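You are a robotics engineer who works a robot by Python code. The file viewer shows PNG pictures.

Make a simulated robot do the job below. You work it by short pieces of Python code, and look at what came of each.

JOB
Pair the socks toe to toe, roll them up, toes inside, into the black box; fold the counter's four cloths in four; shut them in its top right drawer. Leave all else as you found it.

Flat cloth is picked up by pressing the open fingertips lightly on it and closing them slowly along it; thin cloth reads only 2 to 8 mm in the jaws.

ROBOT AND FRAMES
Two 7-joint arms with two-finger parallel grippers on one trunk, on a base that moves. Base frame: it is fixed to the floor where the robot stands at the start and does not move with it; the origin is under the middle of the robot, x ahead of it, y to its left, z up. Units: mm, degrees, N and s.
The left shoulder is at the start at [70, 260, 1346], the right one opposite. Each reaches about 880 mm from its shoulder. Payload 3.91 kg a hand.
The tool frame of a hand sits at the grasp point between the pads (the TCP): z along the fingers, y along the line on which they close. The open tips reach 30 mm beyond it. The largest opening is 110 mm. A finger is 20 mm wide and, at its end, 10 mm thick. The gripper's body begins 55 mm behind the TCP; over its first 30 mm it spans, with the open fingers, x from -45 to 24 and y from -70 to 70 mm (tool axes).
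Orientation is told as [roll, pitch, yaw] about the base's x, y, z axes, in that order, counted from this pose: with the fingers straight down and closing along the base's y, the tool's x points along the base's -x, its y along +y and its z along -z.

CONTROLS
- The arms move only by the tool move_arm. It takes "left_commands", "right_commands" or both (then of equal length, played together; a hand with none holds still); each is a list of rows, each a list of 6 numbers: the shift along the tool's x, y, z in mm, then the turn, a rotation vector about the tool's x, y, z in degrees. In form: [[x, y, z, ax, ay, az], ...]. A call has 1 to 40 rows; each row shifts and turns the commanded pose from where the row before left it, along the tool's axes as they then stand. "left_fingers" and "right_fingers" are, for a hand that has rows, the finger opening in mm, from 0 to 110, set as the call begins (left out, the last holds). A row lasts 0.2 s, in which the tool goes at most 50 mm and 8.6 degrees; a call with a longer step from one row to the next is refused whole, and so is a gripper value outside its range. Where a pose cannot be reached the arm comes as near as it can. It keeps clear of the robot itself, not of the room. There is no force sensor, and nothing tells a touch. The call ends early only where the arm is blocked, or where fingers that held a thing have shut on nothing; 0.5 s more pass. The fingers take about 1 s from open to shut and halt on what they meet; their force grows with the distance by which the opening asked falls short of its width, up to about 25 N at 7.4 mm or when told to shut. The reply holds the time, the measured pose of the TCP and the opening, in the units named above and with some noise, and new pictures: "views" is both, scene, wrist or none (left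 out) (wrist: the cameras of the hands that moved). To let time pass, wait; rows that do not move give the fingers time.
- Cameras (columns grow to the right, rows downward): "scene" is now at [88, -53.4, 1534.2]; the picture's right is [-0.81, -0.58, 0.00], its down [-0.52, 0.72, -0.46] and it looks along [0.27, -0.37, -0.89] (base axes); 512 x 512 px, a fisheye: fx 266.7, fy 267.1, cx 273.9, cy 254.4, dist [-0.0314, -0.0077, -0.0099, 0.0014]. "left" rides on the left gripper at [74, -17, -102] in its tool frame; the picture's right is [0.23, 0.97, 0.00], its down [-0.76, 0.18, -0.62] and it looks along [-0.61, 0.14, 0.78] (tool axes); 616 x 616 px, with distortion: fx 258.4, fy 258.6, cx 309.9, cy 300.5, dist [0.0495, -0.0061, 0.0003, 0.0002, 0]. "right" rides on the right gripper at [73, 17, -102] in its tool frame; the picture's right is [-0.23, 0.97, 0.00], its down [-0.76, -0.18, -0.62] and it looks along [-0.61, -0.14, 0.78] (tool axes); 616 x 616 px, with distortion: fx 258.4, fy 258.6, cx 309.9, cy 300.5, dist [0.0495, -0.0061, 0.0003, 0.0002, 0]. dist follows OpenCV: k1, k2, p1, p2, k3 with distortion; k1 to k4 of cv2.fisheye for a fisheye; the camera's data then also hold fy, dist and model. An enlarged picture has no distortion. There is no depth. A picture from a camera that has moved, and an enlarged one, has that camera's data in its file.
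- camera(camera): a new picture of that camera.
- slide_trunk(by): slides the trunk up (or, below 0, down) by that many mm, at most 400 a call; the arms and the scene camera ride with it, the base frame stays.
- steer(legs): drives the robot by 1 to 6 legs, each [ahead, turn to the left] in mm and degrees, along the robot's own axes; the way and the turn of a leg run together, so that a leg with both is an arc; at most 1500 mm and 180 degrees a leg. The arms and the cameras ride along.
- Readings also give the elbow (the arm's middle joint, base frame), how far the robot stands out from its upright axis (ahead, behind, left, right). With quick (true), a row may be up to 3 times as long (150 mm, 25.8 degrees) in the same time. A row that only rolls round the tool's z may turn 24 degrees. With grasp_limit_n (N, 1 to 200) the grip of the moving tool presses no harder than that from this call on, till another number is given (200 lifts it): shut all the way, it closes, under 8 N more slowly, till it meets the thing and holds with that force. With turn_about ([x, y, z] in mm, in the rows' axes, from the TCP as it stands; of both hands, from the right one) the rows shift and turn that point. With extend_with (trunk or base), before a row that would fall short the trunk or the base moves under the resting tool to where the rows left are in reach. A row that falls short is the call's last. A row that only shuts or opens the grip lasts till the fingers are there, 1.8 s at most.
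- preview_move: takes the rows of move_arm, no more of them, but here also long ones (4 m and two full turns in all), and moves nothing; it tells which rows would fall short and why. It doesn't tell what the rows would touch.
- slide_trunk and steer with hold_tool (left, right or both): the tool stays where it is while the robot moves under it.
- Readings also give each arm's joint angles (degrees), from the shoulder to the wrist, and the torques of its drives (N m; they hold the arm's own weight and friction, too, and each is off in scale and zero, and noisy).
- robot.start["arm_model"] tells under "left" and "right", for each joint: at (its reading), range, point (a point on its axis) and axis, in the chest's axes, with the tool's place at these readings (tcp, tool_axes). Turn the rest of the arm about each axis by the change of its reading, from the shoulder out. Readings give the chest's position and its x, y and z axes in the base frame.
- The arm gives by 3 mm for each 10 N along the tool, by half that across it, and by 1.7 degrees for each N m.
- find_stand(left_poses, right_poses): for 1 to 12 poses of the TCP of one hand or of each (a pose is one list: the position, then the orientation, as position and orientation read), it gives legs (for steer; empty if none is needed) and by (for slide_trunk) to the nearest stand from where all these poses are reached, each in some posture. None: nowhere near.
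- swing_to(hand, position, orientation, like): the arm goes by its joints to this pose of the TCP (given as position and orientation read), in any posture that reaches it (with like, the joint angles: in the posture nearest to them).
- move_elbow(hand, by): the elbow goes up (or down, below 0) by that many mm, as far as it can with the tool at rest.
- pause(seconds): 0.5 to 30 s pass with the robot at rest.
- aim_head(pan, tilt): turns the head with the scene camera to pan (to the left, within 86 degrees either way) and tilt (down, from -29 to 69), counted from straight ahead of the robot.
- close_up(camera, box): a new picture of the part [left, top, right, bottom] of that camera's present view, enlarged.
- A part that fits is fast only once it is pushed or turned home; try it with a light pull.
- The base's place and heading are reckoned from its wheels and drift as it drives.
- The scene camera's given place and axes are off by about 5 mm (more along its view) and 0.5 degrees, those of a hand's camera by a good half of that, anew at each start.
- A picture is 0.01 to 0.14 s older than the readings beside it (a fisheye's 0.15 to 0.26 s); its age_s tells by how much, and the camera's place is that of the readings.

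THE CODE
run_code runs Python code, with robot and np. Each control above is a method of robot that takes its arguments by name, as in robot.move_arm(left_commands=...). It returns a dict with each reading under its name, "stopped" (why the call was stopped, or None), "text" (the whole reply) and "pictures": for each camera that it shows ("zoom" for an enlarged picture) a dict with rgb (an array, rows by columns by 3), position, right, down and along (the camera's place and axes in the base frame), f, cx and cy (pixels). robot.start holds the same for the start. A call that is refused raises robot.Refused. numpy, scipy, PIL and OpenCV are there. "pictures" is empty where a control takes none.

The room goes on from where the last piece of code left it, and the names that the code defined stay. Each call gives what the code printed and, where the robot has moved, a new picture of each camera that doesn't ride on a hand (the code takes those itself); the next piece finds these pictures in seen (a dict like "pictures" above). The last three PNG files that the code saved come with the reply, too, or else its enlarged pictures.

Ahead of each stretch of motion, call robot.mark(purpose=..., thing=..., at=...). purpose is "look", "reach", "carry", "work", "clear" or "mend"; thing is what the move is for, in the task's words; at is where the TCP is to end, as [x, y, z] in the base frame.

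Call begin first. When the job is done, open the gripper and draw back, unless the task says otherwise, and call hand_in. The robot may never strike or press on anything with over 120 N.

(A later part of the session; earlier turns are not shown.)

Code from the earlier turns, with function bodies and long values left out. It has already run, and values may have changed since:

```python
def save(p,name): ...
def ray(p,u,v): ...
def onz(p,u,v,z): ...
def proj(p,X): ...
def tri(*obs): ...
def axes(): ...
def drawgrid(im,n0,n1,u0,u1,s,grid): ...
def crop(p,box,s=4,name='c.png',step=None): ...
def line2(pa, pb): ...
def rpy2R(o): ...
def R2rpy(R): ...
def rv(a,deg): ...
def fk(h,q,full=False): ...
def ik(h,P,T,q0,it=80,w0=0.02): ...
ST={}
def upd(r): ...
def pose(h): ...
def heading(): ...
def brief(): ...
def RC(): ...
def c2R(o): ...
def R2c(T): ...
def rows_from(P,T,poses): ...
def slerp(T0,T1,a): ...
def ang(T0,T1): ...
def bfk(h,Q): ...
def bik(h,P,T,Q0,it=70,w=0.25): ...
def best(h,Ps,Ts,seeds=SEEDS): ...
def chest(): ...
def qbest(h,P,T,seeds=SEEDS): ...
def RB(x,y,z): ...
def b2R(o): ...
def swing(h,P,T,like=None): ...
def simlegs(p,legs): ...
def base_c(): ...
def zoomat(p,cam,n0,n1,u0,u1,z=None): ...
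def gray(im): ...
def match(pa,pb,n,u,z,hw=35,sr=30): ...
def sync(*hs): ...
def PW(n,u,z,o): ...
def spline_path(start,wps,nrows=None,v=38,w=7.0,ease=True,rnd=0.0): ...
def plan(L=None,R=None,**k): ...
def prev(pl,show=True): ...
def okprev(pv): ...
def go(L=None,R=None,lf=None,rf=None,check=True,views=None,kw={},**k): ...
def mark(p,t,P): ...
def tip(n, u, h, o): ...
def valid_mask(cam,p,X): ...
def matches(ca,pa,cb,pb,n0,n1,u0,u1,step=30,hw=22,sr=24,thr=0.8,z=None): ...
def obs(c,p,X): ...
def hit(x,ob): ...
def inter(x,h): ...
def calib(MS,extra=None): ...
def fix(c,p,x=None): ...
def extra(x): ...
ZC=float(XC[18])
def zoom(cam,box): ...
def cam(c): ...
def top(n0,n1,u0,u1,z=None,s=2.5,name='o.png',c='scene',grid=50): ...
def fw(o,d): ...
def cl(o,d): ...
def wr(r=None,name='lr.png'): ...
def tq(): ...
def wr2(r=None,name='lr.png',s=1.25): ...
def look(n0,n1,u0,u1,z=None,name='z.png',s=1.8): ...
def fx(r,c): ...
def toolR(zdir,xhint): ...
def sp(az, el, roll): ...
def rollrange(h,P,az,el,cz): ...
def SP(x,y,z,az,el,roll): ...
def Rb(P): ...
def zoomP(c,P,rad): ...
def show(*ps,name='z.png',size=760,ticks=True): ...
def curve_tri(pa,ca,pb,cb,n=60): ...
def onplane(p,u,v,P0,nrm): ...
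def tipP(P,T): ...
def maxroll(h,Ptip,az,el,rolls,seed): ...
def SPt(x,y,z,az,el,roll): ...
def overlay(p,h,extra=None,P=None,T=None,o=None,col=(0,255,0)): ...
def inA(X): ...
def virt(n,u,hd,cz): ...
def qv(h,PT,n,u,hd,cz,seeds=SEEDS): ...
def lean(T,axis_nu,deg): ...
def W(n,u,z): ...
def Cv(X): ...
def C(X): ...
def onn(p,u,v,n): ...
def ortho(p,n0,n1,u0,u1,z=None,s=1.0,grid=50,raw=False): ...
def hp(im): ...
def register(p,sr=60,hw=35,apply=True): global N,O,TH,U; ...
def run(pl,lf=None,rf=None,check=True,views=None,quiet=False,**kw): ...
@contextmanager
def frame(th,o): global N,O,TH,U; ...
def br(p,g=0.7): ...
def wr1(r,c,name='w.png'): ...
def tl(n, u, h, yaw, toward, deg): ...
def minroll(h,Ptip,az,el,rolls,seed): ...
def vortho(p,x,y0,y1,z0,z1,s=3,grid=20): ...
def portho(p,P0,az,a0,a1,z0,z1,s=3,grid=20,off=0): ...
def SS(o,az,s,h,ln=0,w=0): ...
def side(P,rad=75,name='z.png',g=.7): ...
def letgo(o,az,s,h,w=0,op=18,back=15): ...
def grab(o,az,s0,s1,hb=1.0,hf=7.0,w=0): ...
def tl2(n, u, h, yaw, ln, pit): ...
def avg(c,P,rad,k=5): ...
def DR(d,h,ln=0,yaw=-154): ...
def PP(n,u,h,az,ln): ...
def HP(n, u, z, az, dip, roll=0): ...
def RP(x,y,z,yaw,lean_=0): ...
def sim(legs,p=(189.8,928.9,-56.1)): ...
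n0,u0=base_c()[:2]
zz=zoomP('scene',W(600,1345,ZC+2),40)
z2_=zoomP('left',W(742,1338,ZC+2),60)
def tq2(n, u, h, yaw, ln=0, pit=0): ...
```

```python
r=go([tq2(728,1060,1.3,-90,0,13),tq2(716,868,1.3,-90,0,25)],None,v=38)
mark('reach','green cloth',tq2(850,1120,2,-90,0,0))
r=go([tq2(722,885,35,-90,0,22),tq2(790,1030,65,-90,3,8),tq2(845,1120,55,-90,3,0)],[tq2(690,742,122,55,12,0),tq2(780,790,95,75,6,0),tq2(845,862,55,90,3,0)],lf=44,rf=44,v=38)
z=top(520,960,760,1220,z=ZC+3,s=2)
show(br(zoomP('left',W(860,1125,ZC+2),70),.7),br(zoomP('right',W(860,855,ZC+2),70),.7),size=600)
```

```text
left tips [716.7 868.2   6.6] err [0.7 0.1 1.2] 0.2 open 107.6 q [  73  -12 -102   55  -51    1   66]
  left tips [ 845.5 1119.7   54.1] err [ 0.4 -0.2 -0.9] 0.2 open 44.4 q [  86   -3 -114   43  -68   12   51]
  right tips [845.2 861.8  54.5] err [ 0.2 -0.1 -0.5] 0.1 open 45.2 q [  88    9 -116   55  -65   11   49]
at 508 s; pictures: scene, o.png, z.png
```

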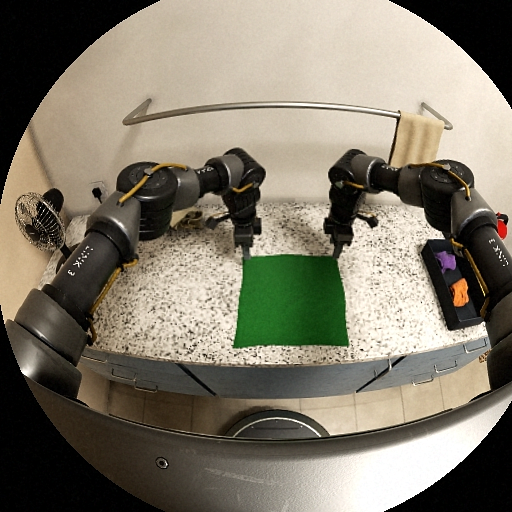

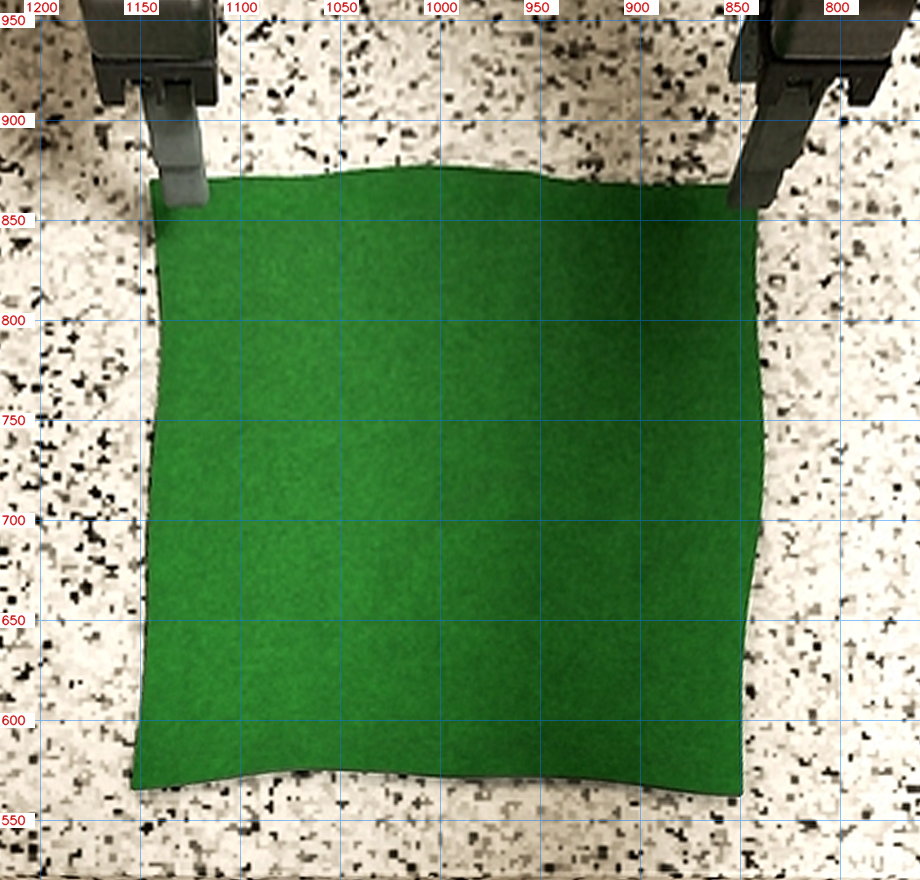

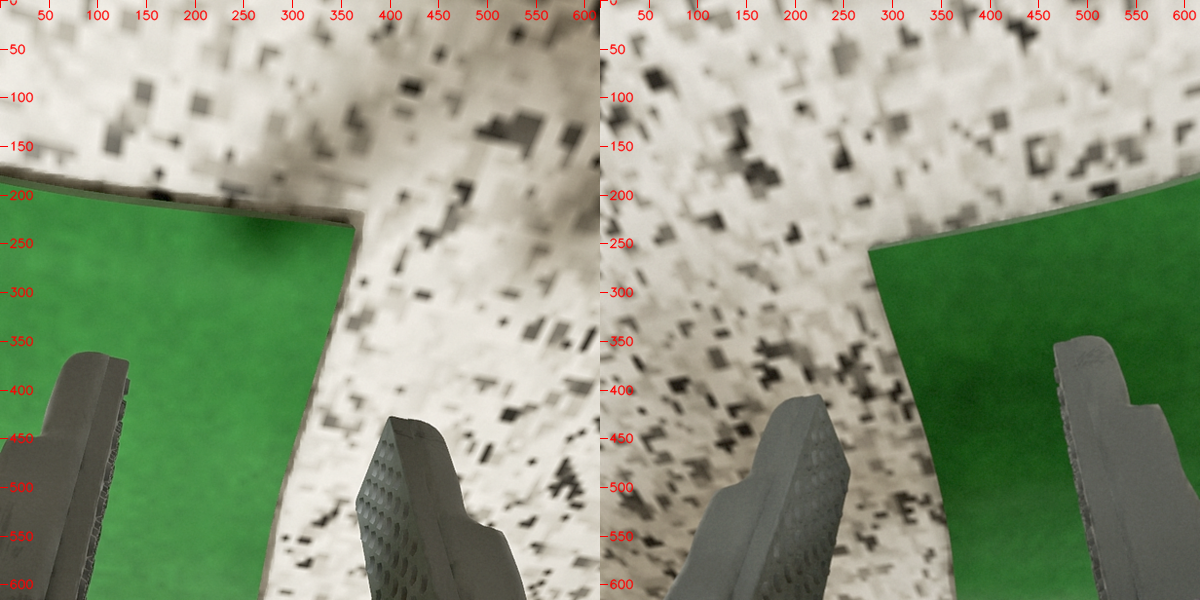

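```python
zl=zoomP('left',W(860,1125,ZC+2),70); zr=zoomP('right',W(860,855,ZC+2),70)
print(C(onz(zl,364,233,ZC+3)),C(onz(zr,276,257,ZC+3)))
def HL(n,u,h,ln=0,az=0,pit=0): 
    a=np.radians(az); T=lean(lean(c2R([0,0,az-90]),(np.sin(a),-np.cos(a)),ln),(np.sin(a-np.pi/2),-np.cos(a-np.pi/2)),pit); P,T=tipP(W(n,u,ZC+h),T); return (P+np.array([0,0,10*abs(T[2,0])]),T)
def HR(n,u,h,ln=0,az=0,pit=0): 
    a=np.radians(az); T=lean(lean(c2R([0,0,az+90]),(np.sin(a),-np.cos(a)),ln),(np.sin(a+np.pi/2),-np.cos(a+np.pi/2)),pit); P,T=tipP(W(n,u,ZC+h),T); return (P+np.array([0,0,10*abs(T[2,0])]),T)
eL,eR,uL,uR=870,868,1124,863
r=go([HL(eL-14,uL,20,-1.5),HL(eL-14,uL,0.5,-1.5)],[HR(eR-14,uR,20,-1.5),HR(eR-14,uR,0.3,-1.5)],v=16)
r=go([HL(eL-25,uL,0.5,-2),HL(eL-33,uL,0.8,-2)],[HR(eR-25,uR,0.3,-2),HR(eR-33,uR,0.6,-2)],lf=0,rf=0,nrows=5,ease=False,kw=dict(grasp_limit_n=20))
show(br(zoomP('left',W(840,1125,ZC+8),60),.7),br(zoomP('right',W(840,860,ZC+8),60),.7),br(zoomP('scene',W(840,995,ZC+8),190),.7),size=600)
```

```text
[ 866.5 1143.2  843.7] [863.8 841.7 843.7]
  left tips [ 856.1 1124.1    1.9] err [0.2 0.1 1.4] 0.2 open 44.8 q [ 61  -8 -14  19 -47 -78 -30]
  right tips [854.  862.9   2.3] err [-0.1 -0.1  2. ] 0.2 open 45.2 q [  80   -4 -130   25  -62   31   40]
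  left tips [ 838.2 1123.3    2.4] err [ 1.  -0.6  1.6] 0.4 open 5.6 q [ 57  -8 -11  27 -59 -83 -18]
  right tips [836.  863.3   2.2] err [1.  0.4 1.6] 0.2 open 7.2 q [  81    2 -121   37  -65   20   41]
at 514 s; pictures: scene, z.png
```

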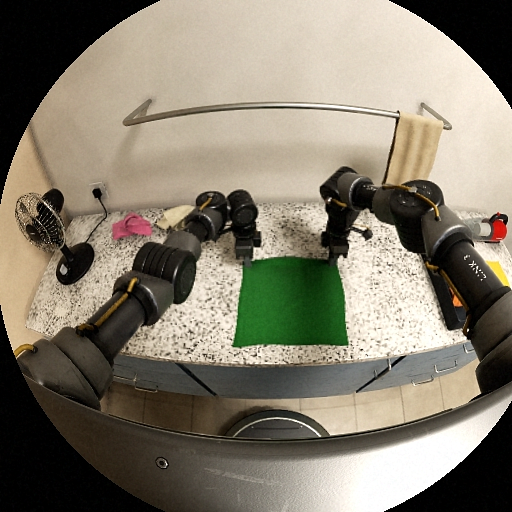

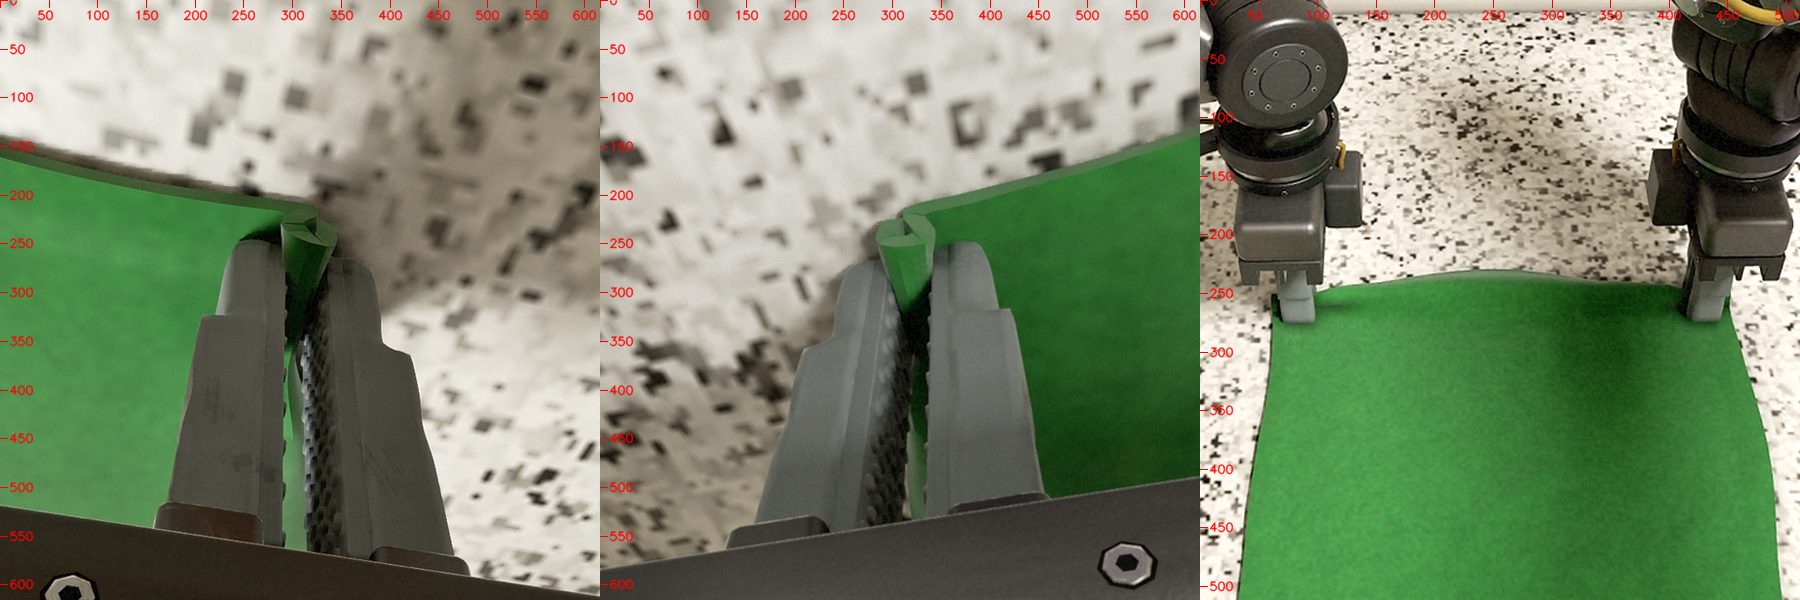

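```python
prof=[(800,42,0),(755,84,4),(712,100,12),(668,78,26),(628,42,39),(604,12,46)]
def fold2(prof,uL0,uL1,uR0,uR1,dn=(0,0)):
    k=np.linspace(0,1,len(prof)+1)[1:]
    return [HL(n+dn[0]*t,uL0+(uL1-uL0)*t,h,l) for (n,h,l),t in zip(prof,k)],[HR(n+dn[1]*t,uR0+(uR1-uR0)*t,h,l) for (n,h,l),t in zip(prof,k)]
L_,R_=fold2(prof,1124,1133,863,870,(1,-2))
mark('work','green cloth',L_[-1])
r=go(L_,R_,lf=0,rf=0,v=24,w=7)
z=top(520,960,760,1220,z=ZC+5,s=2)
show(br(zoomP('left',W(595,1133,ZC+8),65),.7),br(zoomP('right',W(595,868,ZC+8),65),.7),size=600); print(C(ST['left_elbow']),C(ST['right_elbow']))
```

```text
Traceback (most recent call last):
  File "code181", line 7, in <module>
    r=go(L_,R_,lf=0,rf=0,v=24,w=7)
  File "code18", line 44, in go
    def go(L=None,R=None,lf=None,rf=None,check=True,views=None,kw={},**k): return run(plan(L,R,**k),lf,rf,check,views,**kw)
                                                                                  ~~~^^^^^^^^^^^^^^^^^^^^^^^^^^^^^^^^^^^^^^
  File "code63", line 45, in run
    if not okprev(pv): raise RuntimeError(pv['text'])
                       ^^^^^^^^^^^^^^^^^^^^^^^^^^^^^^
RuntimeError: left hand would fall short: row 6, 7, 8 (row 6: joint 6 at its end (1 is at the shoulder); short by 24.0 mm and 1.0 degrees; another posture of the arm reaches the last pose; with extend_with the robot looks for a place from which the rows are in reach)
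right hand would fall short: row 14, 15, 16 (row 14: joint 3, 5 at its end (1 is at the shoulder); short by 14.0 mm and 3.0 degrees; another posture of the arm reaches the last pose; with extend_with the robot looks for a place from which the rows are in reach)
at 514 s; pictures: scene
```

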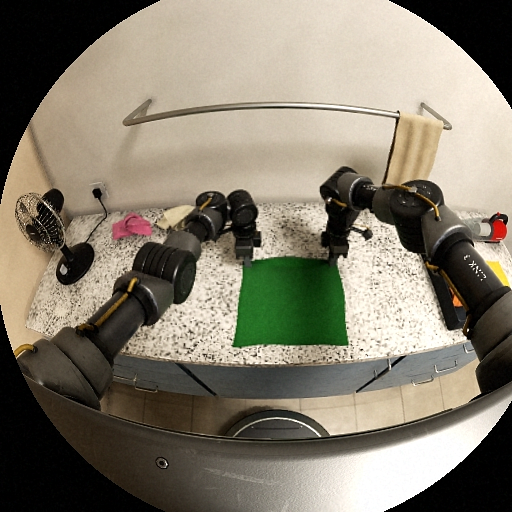

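```python
nh=[(800,42),(755,84),(712,100),(668,78),(628,42),(604,12)]
def mk(H,lns,pits,u0_,u1_,dn=0,nh=nh):
    k=np.linspace(0,1,len(nh)+1)[1:]; return [H(n+dn*t,u0_+(u1_-u0_)*t,h,l,0,p_) for (n,h),l,p_,t in zip(nh,lns,pits,k)]
for lns in ([6,18,28,37,43,46],[10,24,34,41,45,46]):
    print('L',lns,prev(plan(mk(HL,lns,[0]*6,1124,1133,1),None,v=24,w=7),False)['text'][:120])
for lns,pits in (([4,12,20,27,32,35],[0]*6),([6,18,28,37,43,46],[2,5,8,10,12,12]),([4,12,20,30,37,40],[2,5,8,10,12,12]),([4,12,20,30,37,40],[2,6,12,16,20,20])):
    print('R',lns,pits,prev(plan(None,mk(HR,lns,pits,863,870,-2),v=24,w=7),False)['text'][:120])
```

```text
L [6, 18, 28, 37, 43, 46] left hand would fall short: row 14, 15, 16 (row 14: joint 2, 3, 5 at its end (1 is at the shoulder); short by 18.0 mm an
L [10, 24, 34, 41, 45, 46] every row is in reach
R [4, 12, 20, 27, 32, 35] [0, 0, 0, 0, 0, 0] every row is in reach
R [6, 18, 28, 37, 43, 46] [2, 5, 8, 10, 12, 12] every row is in reach
R [4, 12, 20, 30, 37, 40] [2, 5, 8, 10, 12, 12] right hand would fall short: row 15, 16 (row 15: the arm can't take that pose from this posture; short by 6.0 mm and 0.0
R [4, 12, 20, 30, 37, 40] [2, 6, 12, 16, 20, 20] every row is in reach
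at 514 s; pictures: scene
```

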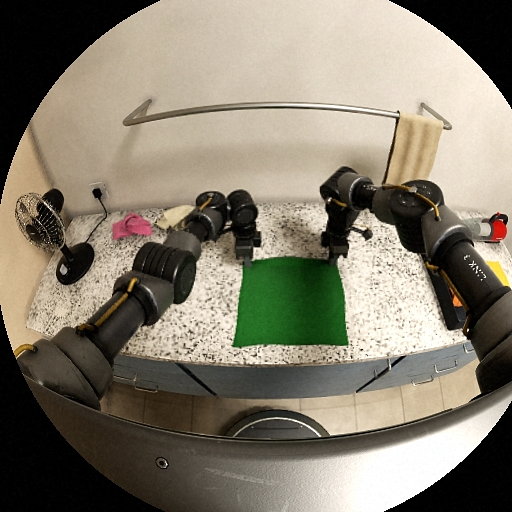

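```python
L_=mk(HL,[10,24,34,41,45,46],[0]*6,1124,1133,1); R_=mk(HR,[6,18,28,37,43,46],[2,5,8,10,12,12],863,870,-2)
mark('work','green cloth',L_[-1])
r=go(L_,R_,v=24,w=7)
z=top(520,960,760,1220,z=ZC+5,s=2)
show(br(zoomP('left',W(595,1133,ZC+8),65),.7),br(zoomP('right',W(595,868,ZC+8),65),.7),size=600); print(C(ST['left_elbow']),C(ST['right_elbow']))
```

```text
left tips [ 605.5 1132.2   11.7] err [ 0.5 -0.8 -0.3] 0.2 open 4.4 q [  37   24  -87  123  -41 -101   38]
  right tips [602.7 869.7  14.2] err [ 0.8 -0.2  0.2] 0.2 open 4.4 q [  65   26 -121  130  -65  -91  101]
[ 485.9 1426.6 1017. ] [ 572.4  633.1 1138. ]
at 519 s; pictures: scene, o.png, z.png
```

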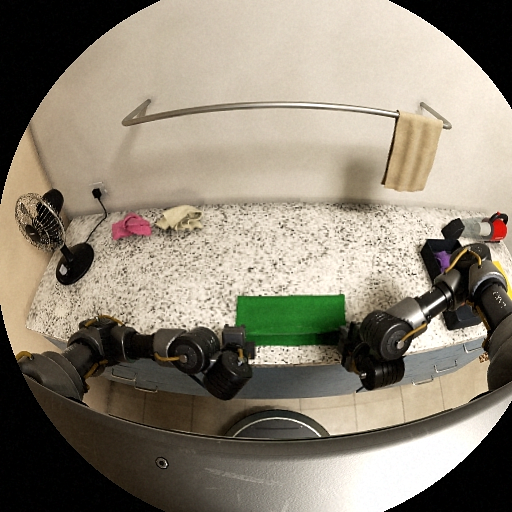

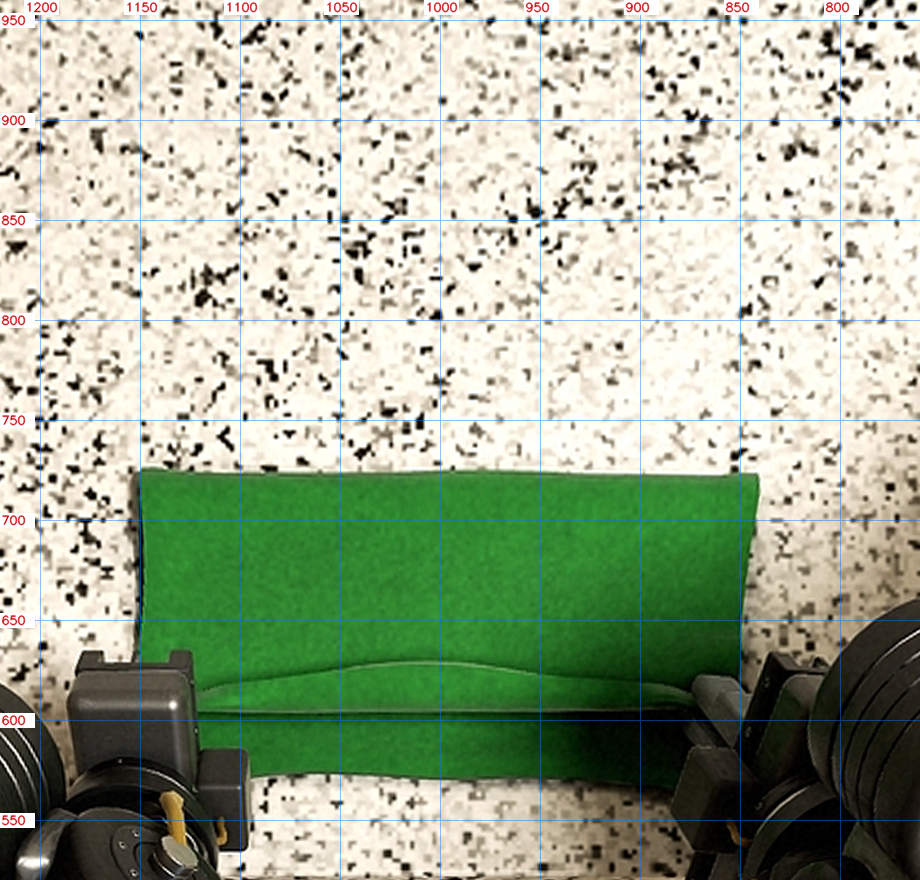

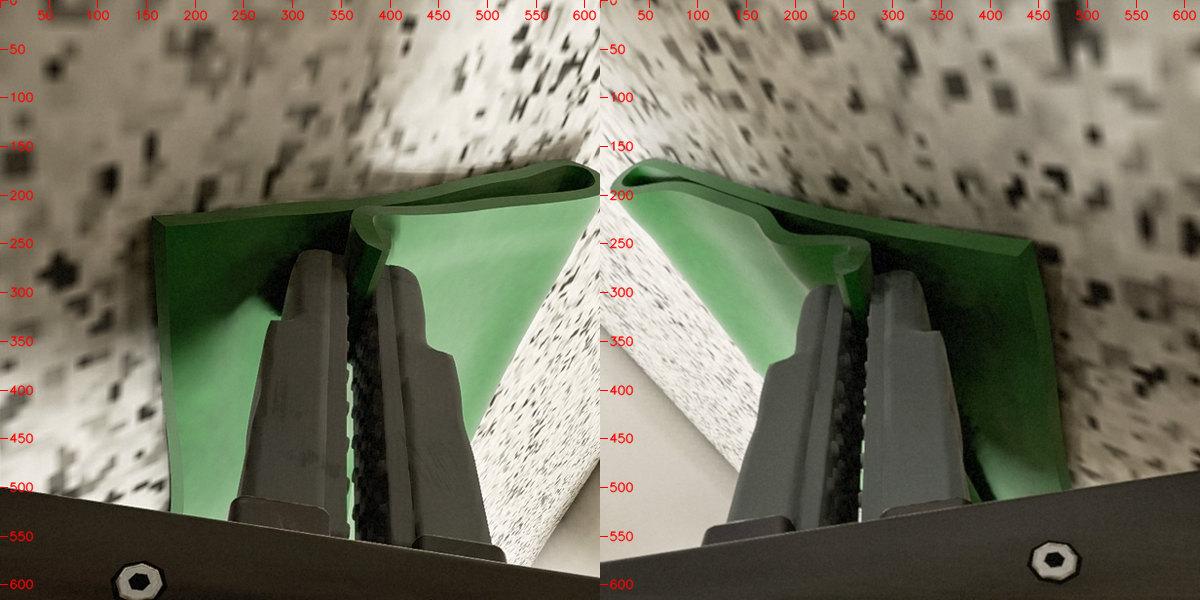

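```python
mark('clear','green cloth',HL(600,1250,110,20))
r=go(HL(603,1133,15,46),HR(600,870,15,46,0,12),lf=16,rf=16,nrows=2)
L_=[HL(580,1133,30,46),HL(566,1150,62,40),HL(600,1230,110,25)]; R_=[HR(577,870,30,46,0,12),HR(563,872,62,38,0,12),HR(610,900,100,18,0,8)]
r=go(L_,R_,v=24,w=8)
z=top(520,800,780,1220,z=ZC+5,s=2.2)
```

```text
left tips [ 604.1 1132.3   15.6] err [ 1.  -0.7  0.5] 0.3 open 15.6 q [  37   24  -86  124  -40 -102   37]
  right tips [601.3 869.5  16.9] err [ 1.3 -0.5 -0.2] 0.3 open 16.0 q [  65   27 -121  130  -64  -91  100]
Traceback (most recent call last):
  File "code184", line 4, in <module>
    r=go(L_,R_,v=24,w=8)
  File "code18", line 44, in go
    def go(L=None,R=None,lf=None,rf=None,check=True,views=None,kw={},**k): return run(plan(L,R,**k),lf,rf,check,views,**kw)
                                                                                  ~~~^^^^^^^^^^^^^^^^^^^^^^^^^^^^^^^^^^^^^^
  File "code63", line 45, in run
    if not okprev(pv): raise RuntimeError(pv['text'])
                       ^^^^^^^^^^^^^^^^^^^^^^^^^^^^^^
RuntimeError: left hand would fall short: row 5, 7, 9 (row 5: the arm would meet the robot's body; short by 23.0 mm and 3.0 degrees; another posture of the arm reaches the last pose; with extend_with the robot looks for a place from which the rows are in reach)
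right hand would fall short: row 8 (row 8: the arm would meet the robot's body; short by 12.0 mm and 3.0 degrees; another posture of the arm reaches the last pose; with extend_with the robot looks for a place from which the rows are in reach)
at 520 s; pictures: scene
```

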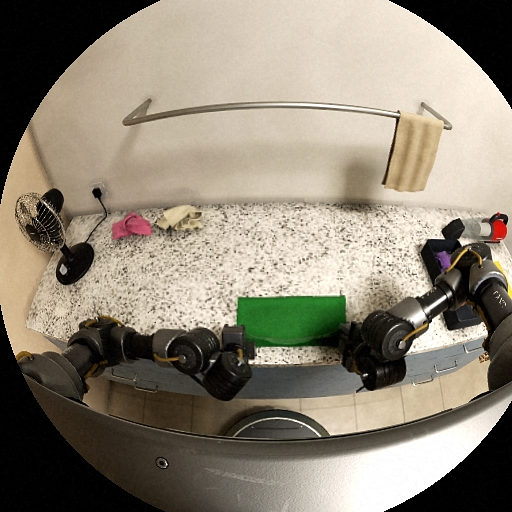

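```python
z=top(520,800,780,1220,z=ZC+5,s=2.2)
show(br(zoomP('left',W(595,1133,ZC+8),65),.7),br(zoomP('right',W(595,868,ZC+8),65),.7),size=600)
L_=[HL(596,1168,22,45),HL(610,1215,50,42),HL(660,1290,105,35)]; R_=[HR(592,838,24,44,0,12),HR(605,815,60,36,0,12),HR(650,850,105,22,0,8)]
print(prev(plan(L_,R_,v=24,w=8),False)['text'][:400])
```

```text
right hand would fall short: row 5, 6, 7, 8, 9, 10 (row 5: joint 3, 5 at its end (1 is at the shoulder); short by 11.0 mm and 2.0 degrees; another posture of the arm reaches the last pose; with extend_with the robot looks for a place from which the rows are in reach)
at 520 s; pictures: scene, o.png, z.png
```

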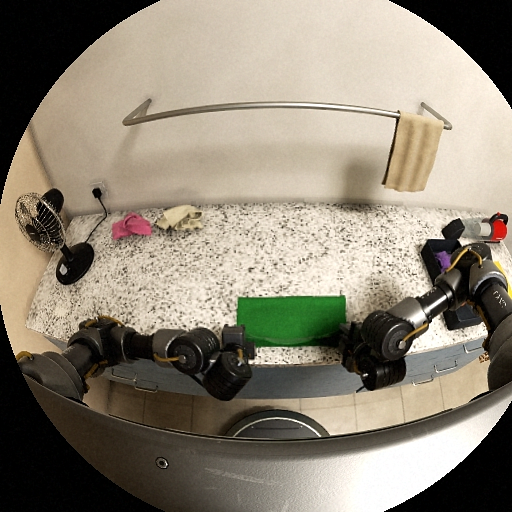

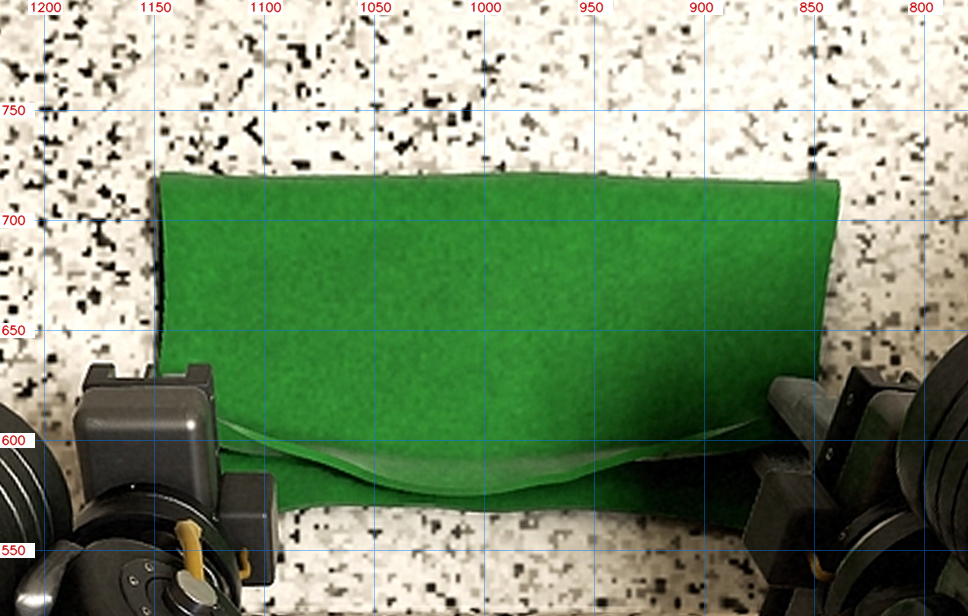

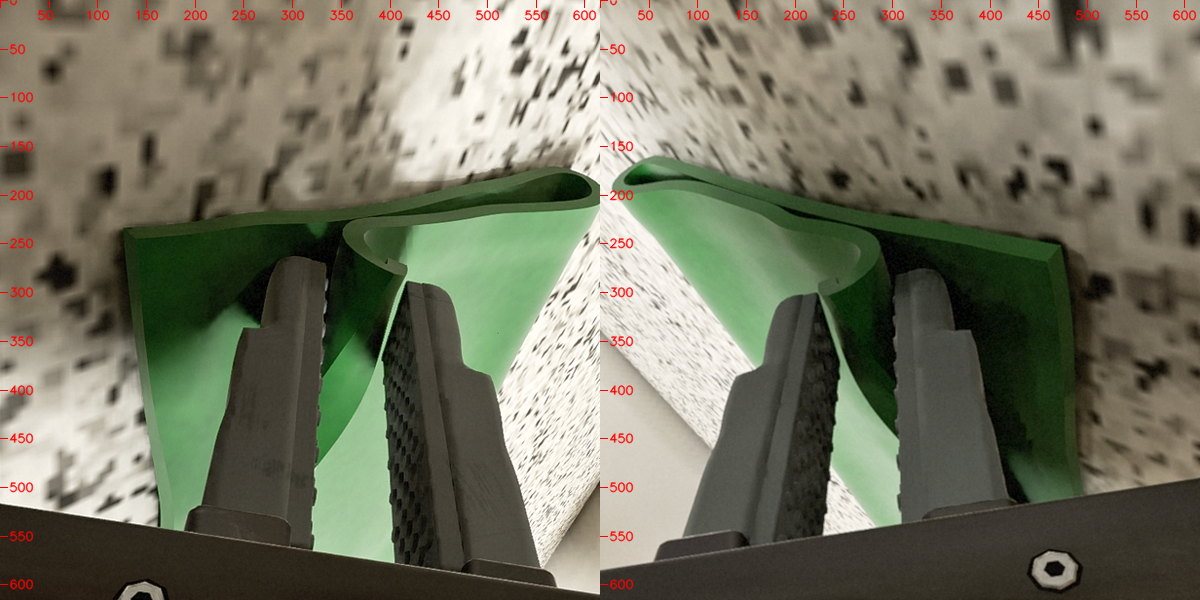

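```python
L_=[HL(588,1137,32,40),HL(590,1180,66,32),HL(680,1340,115,28)]
for R_ in ([HR(585,868,33,38,0,12),HR(582,885,68,24,0,12),HR(640,1000,80,12,50,0),HR(646,1130,50,3,90,-5)],
           [HR(585,868,33,38,0,14),HR(585,885,66,22,0,16),HR(640,1000,80,14,55,0),HR(646,1130,50,6,90,0)]):
    pl=plan(L_,R_,v=32,w=8); print(len(pl['left']),prev(pl,False)['text'][:400])
n0,u0=base_c()[:2]
print(qv('right',[HR(646,1136,1,-1,90,p_) for p_ in (-20,-10,0,10,20)]+[HR(646,1110,1,-1,90,0),HR(646,885,14,45,90,0)],n0,u0,0,1300)[1])
```

```text
17 left hand would fall short: row 4 (row 4: the arm would meet the robot's body; short by 7.0 mm and 1.0 degrees; another posture of the arm reaches the last pose; with extend_with the robot looks for a place from which the rows are in reach)
right hand would fall short: row 2, 9, 10, 11, 14 (row 2: the arm can't take that pose from this posture; short by 6.0 mm and 2.0 degrees; another posture of t
18 left hand would fall short: row 5 (row 5: the arm would meet the robot's body; short by 15.0 mm and 2.0 degrees; another posture of the arm reaches the last pose; with extend_with the robot looks for a place from which the rows are in reach)
[10.9  4.8  5.5  2.2 -1.   9.8 34.6]
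at 520 s; pictures: scene
```

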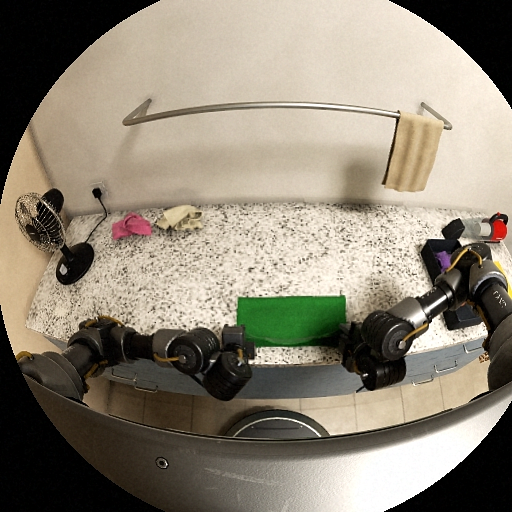

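```python
R_=[HR(585,868,33,38,0,14),HR(585,885,66,22,0,16),HR(640,1000,80,14,55,0),HR(646,1128,50,6,90,0)]
ok=None
for L_ in ([HL(589,1137,33,37,0,7),HL(594,1185,62,26,0,14),HL(680,1340,115,25)],[HL(590,1140,32,36,0,10),HL(600,1195,58,26,0,18),HL(690,1340,115,25,0,5)],[HL(592,1150,30,38,0,6),HL(615,1215,55,32,0,10),HL(700,1340,115,28,0,0)]):
    pl=plan(L_,R_,v=32,w=8); pv=prev(pl,False); print(len(pl['left']),pv['text'][:200])
    if okprev(pv): ok=pl; break
if ok:
    mark('reach','green cloth',HR(646,1134,1,-1,90))
    r=run(ok,lf=34,rf=36)
    z=top(520,800,780,1220,z=ZC+5,s=2.2)
    show(br(zoomP('right',W(646,1135,ZC+5),100),.7),size=600)
```

```text
18 every row is in reach
  left tips [ 681.  1338.8  113.5] err [ 0.8 -1.2 -1.5] 0.3 open 33.6 q [  11   -2   10  130    0 -115  -99]
  right tips [ 646.3 1126.9   49.9] err [ 0.3 -1.1 -0.1] 0.2 open 36.0 q [  93  -14 -121   84  -52    5    9]
at 524 s; pictures: scene, o.png, z.png
```

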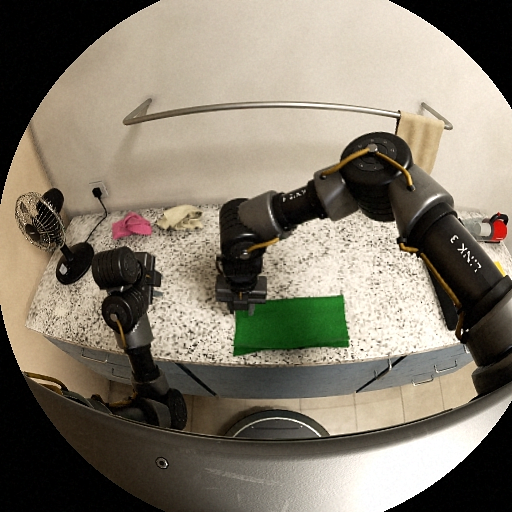

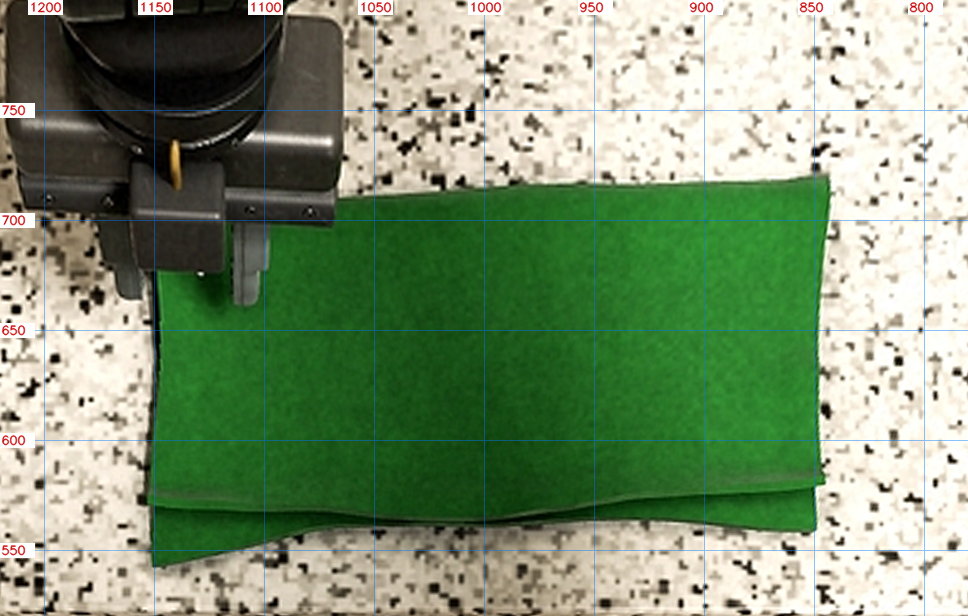

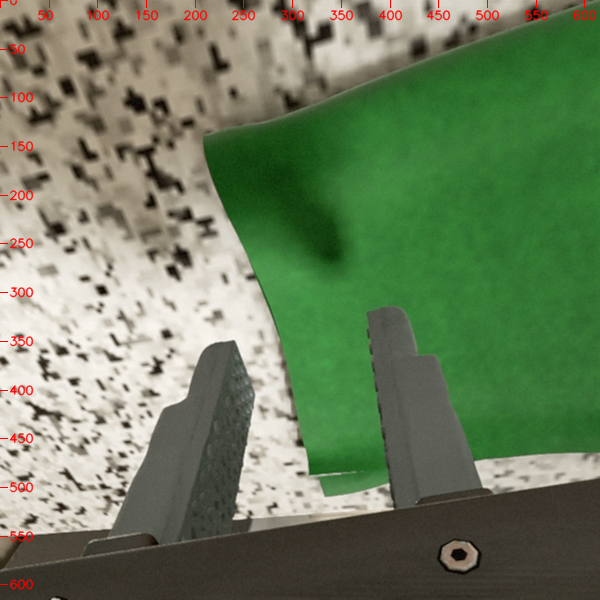

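```python
e=1150; nc=634
r=go(None,[HR(nc,e-15,20,-2,90,-4),HR(nc,e-15,1.0,-3.5,90,-4)],rf=46,v=14)
r=go(None,[HR(nc,e-26,1.2,-4.5,90,-4),HR(nc,e-34,1.8,-5,90,-4)],rf=0,nrows=6,ease=False,kw=dict(grasp_limit_n=20))
show(br(zoomP('right',W(nc,1118,ZC+8),85),.7),br(zoomP('scene',W(nc,1100,ZC+8),120),.7),size=700)
```

```text
right tips [ 634.7 1135.     3.6] err [0.7 0.1 1.9] 0.2 open 46.4 q [  83  -22 -118   72  -68   -2    5]
  right tips [ 634.9 1117.5    4.6] err [0.8 1.4 2.2] 0.4 open 9.2 q [  84  -20 -118   75  -68   -3    6]
at 528 s; pictures: scene, z.png
```

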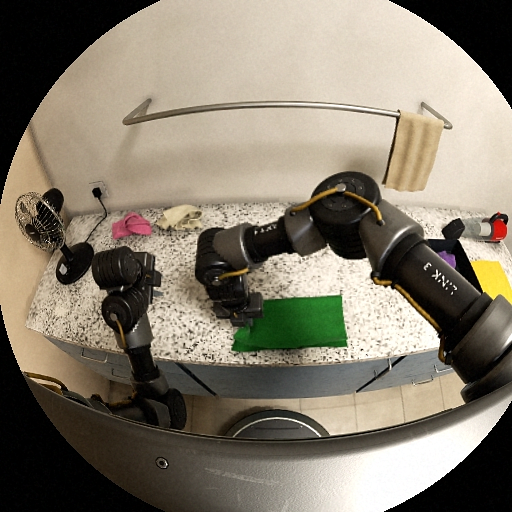

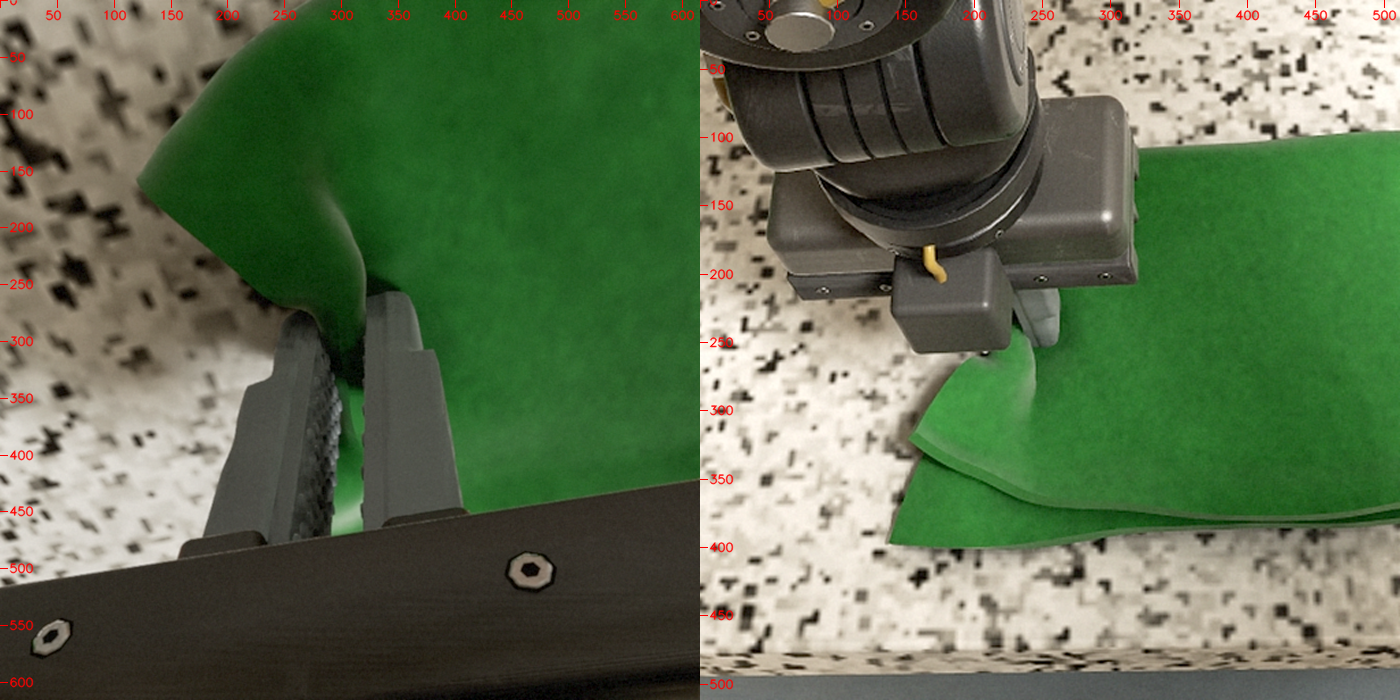

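```python
mark('work','green cloth',HR(646,875,16,48,90))
r=go(None,[HR(635,1085,44,4,90,-3),HR(638,1040,88,16,90,0),HR(640,995,108,30,90,0)],v=24,w=7)
show(br(zoomP('right',W(640,1005,ZC+70),110),.7),br(zoomP('scene',W(640,1000,ZC+50),170),.7),size=700)
```

```text
right tips [640.9 995.2 107.6] err [ 0.9  0.1 -0.4] 0.3 open 7.2 q [  86   29 -105  114  -45   -6  -10]
at 531 s; pictures: scene, z.png
```

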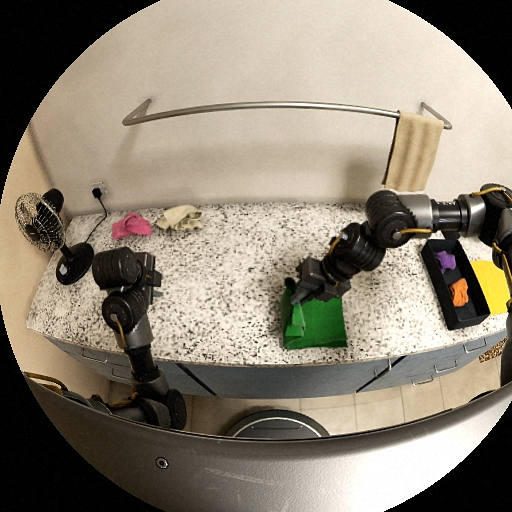

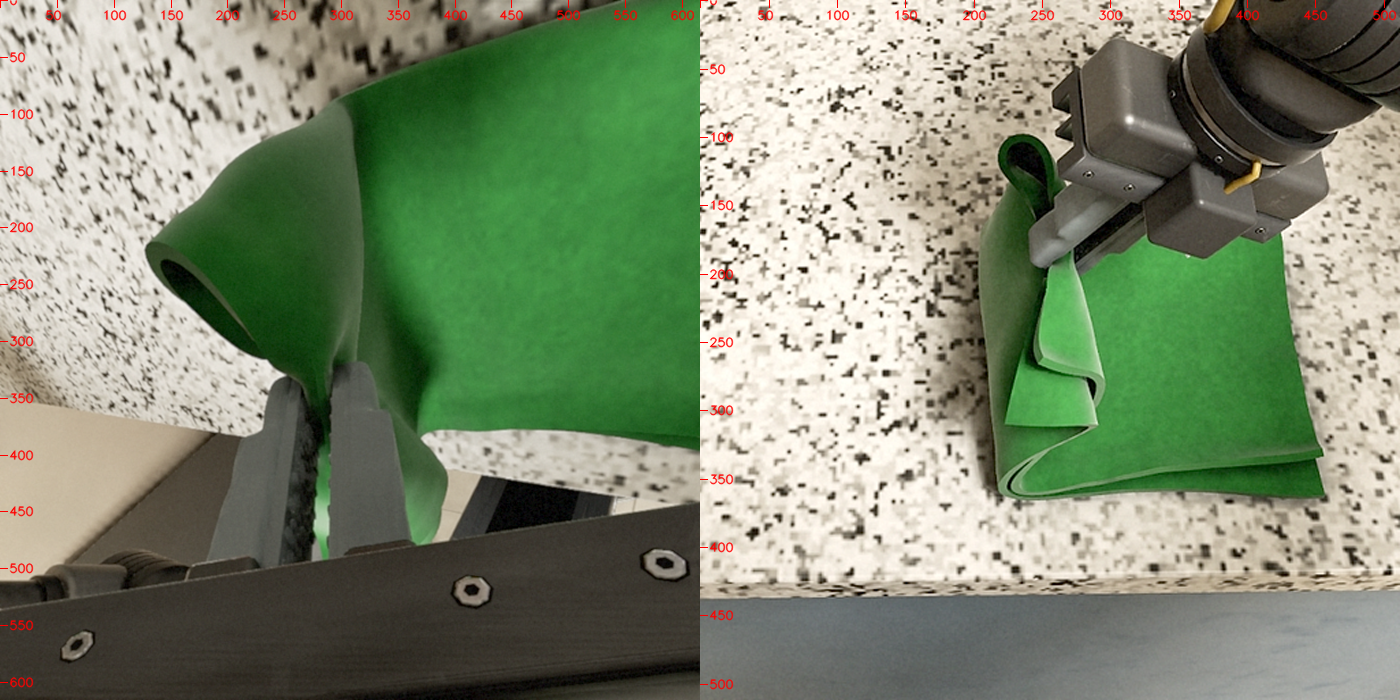

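```python
r=go(None,[HR(643,945,88,40,90),HR(646,900,50,47,90),HR(647,878,21,50,90)],v=24,w=7)
show(br(zoomP('right',W(645,890,ZC+15),100),.7),br(zoomP('scene',W(640,915,ZC+15),130),.7),size=700,name='a.png')
r=go(None,[HR(647,872,27,50,90)],rf=22,nrows=2)
r=go(None,[HR(647,845,42,50,90),HR(647,825,62,45,90),HR(647,830,100,28,90)],v=22,w=8)
z=top(520,780,780,1060,z=ZC+8,s=3)
```

```text
right tips [647.5 877.6  20.9] err [ 0.6 -0.4 -0.1] 0.2 open 7.2 q [  68   49 -108   99  -22   17  -45]
  right tips [647.8 871.8  26.8] err [ 0.9 -0.1 -0.1] 0.2 open 22.0 q [  69   50 -108  100  -23   17  -45]
  right tips [648.  829.9  99.3] err [ 1.1 -0.1 -0.7] 0.3 open 22.0 q [  88   50 -109  114  -47    4  -29]
at 535 s; pictures: scene, a.png, o.png
```

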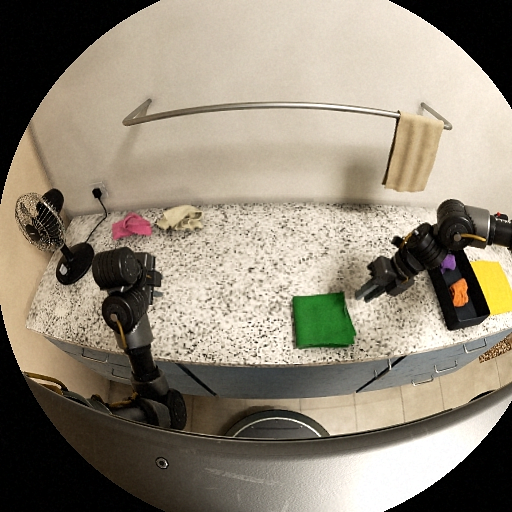

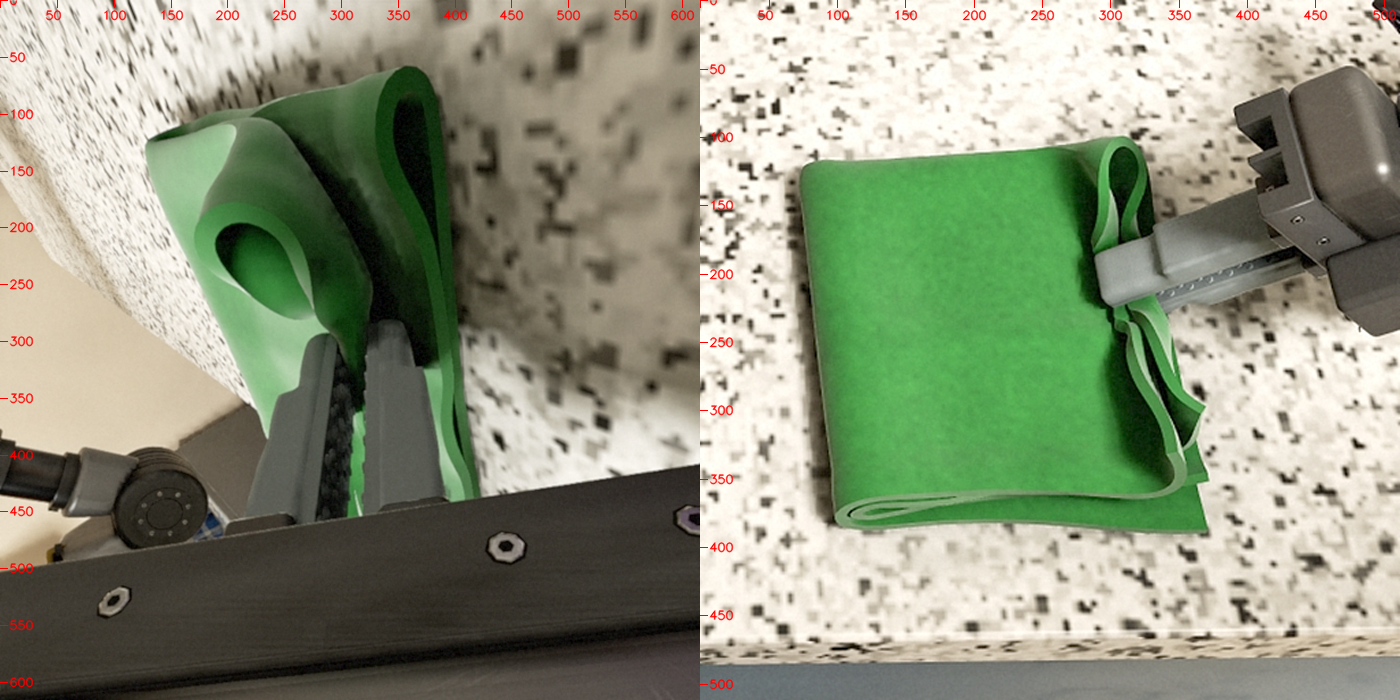

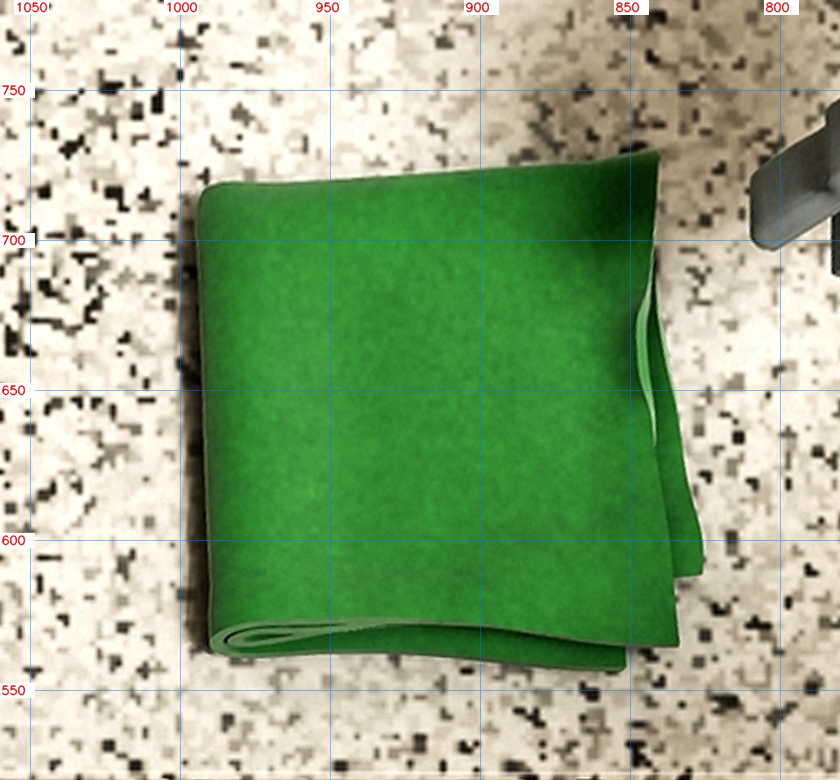

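```python
mark('carry','green cloth',HR(835,635,7.5,0,90))
r=go(None,[HR(652,895,55,8,90),HR(655,912,22,0,90),HR(655,912,7.5,0,90)],rf=84,v=20)
r=go(None,[HR(690,890,7.5,0,90)],v=18)
z=top(520,820,760,1060,z=ZC+8,s=2.8)
```

```text
right tips [656.2 913.3  11.6] err [1.1 1.4 4.1] 0.2 open 82.8 q [  85   15 -116  100  -64   -9   -6]
  right tips [689.2 891.9  11.5] err [-0.7  2.   4. ] 0.4 open 83.2 q [  86   17 -117   94  -62   -6  -14]
at 539 s; pictures: scene, o.png
```

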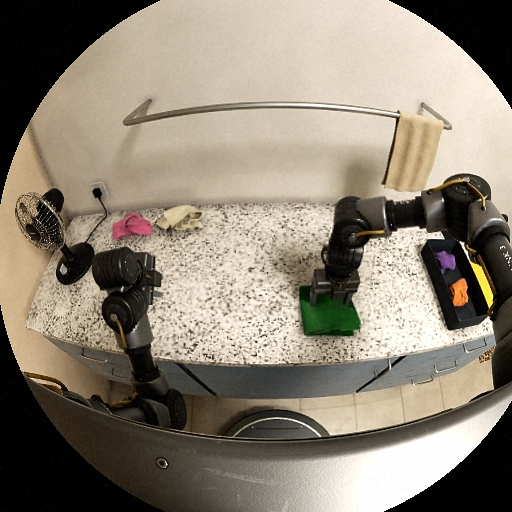

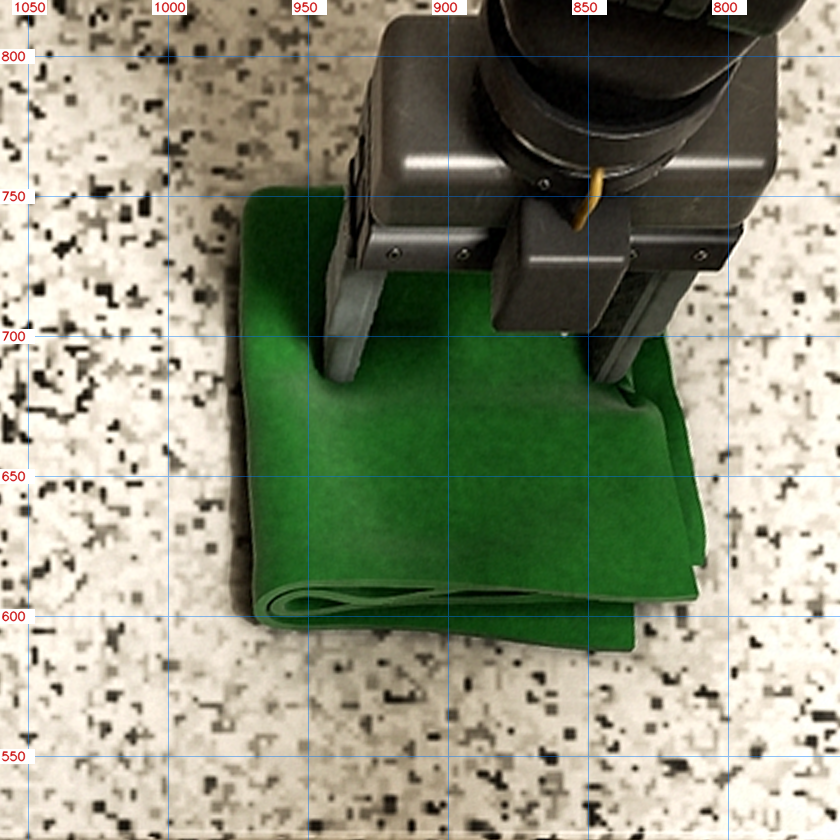

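```python
r=go(None,[HR(700,870,10,0,90),HR(735,810,10,0,90)],v=20)
z=top(560,860,680,980,z=ZC+8,s=2.8)
```

```text
right tips [735.6 811.9  12.5] err [0.6 1.9 2.5] 0.2 open 83.2 q [  87   24 -119   86  -60    0  -28]
at 540 s; pictures: scene, o.png
```

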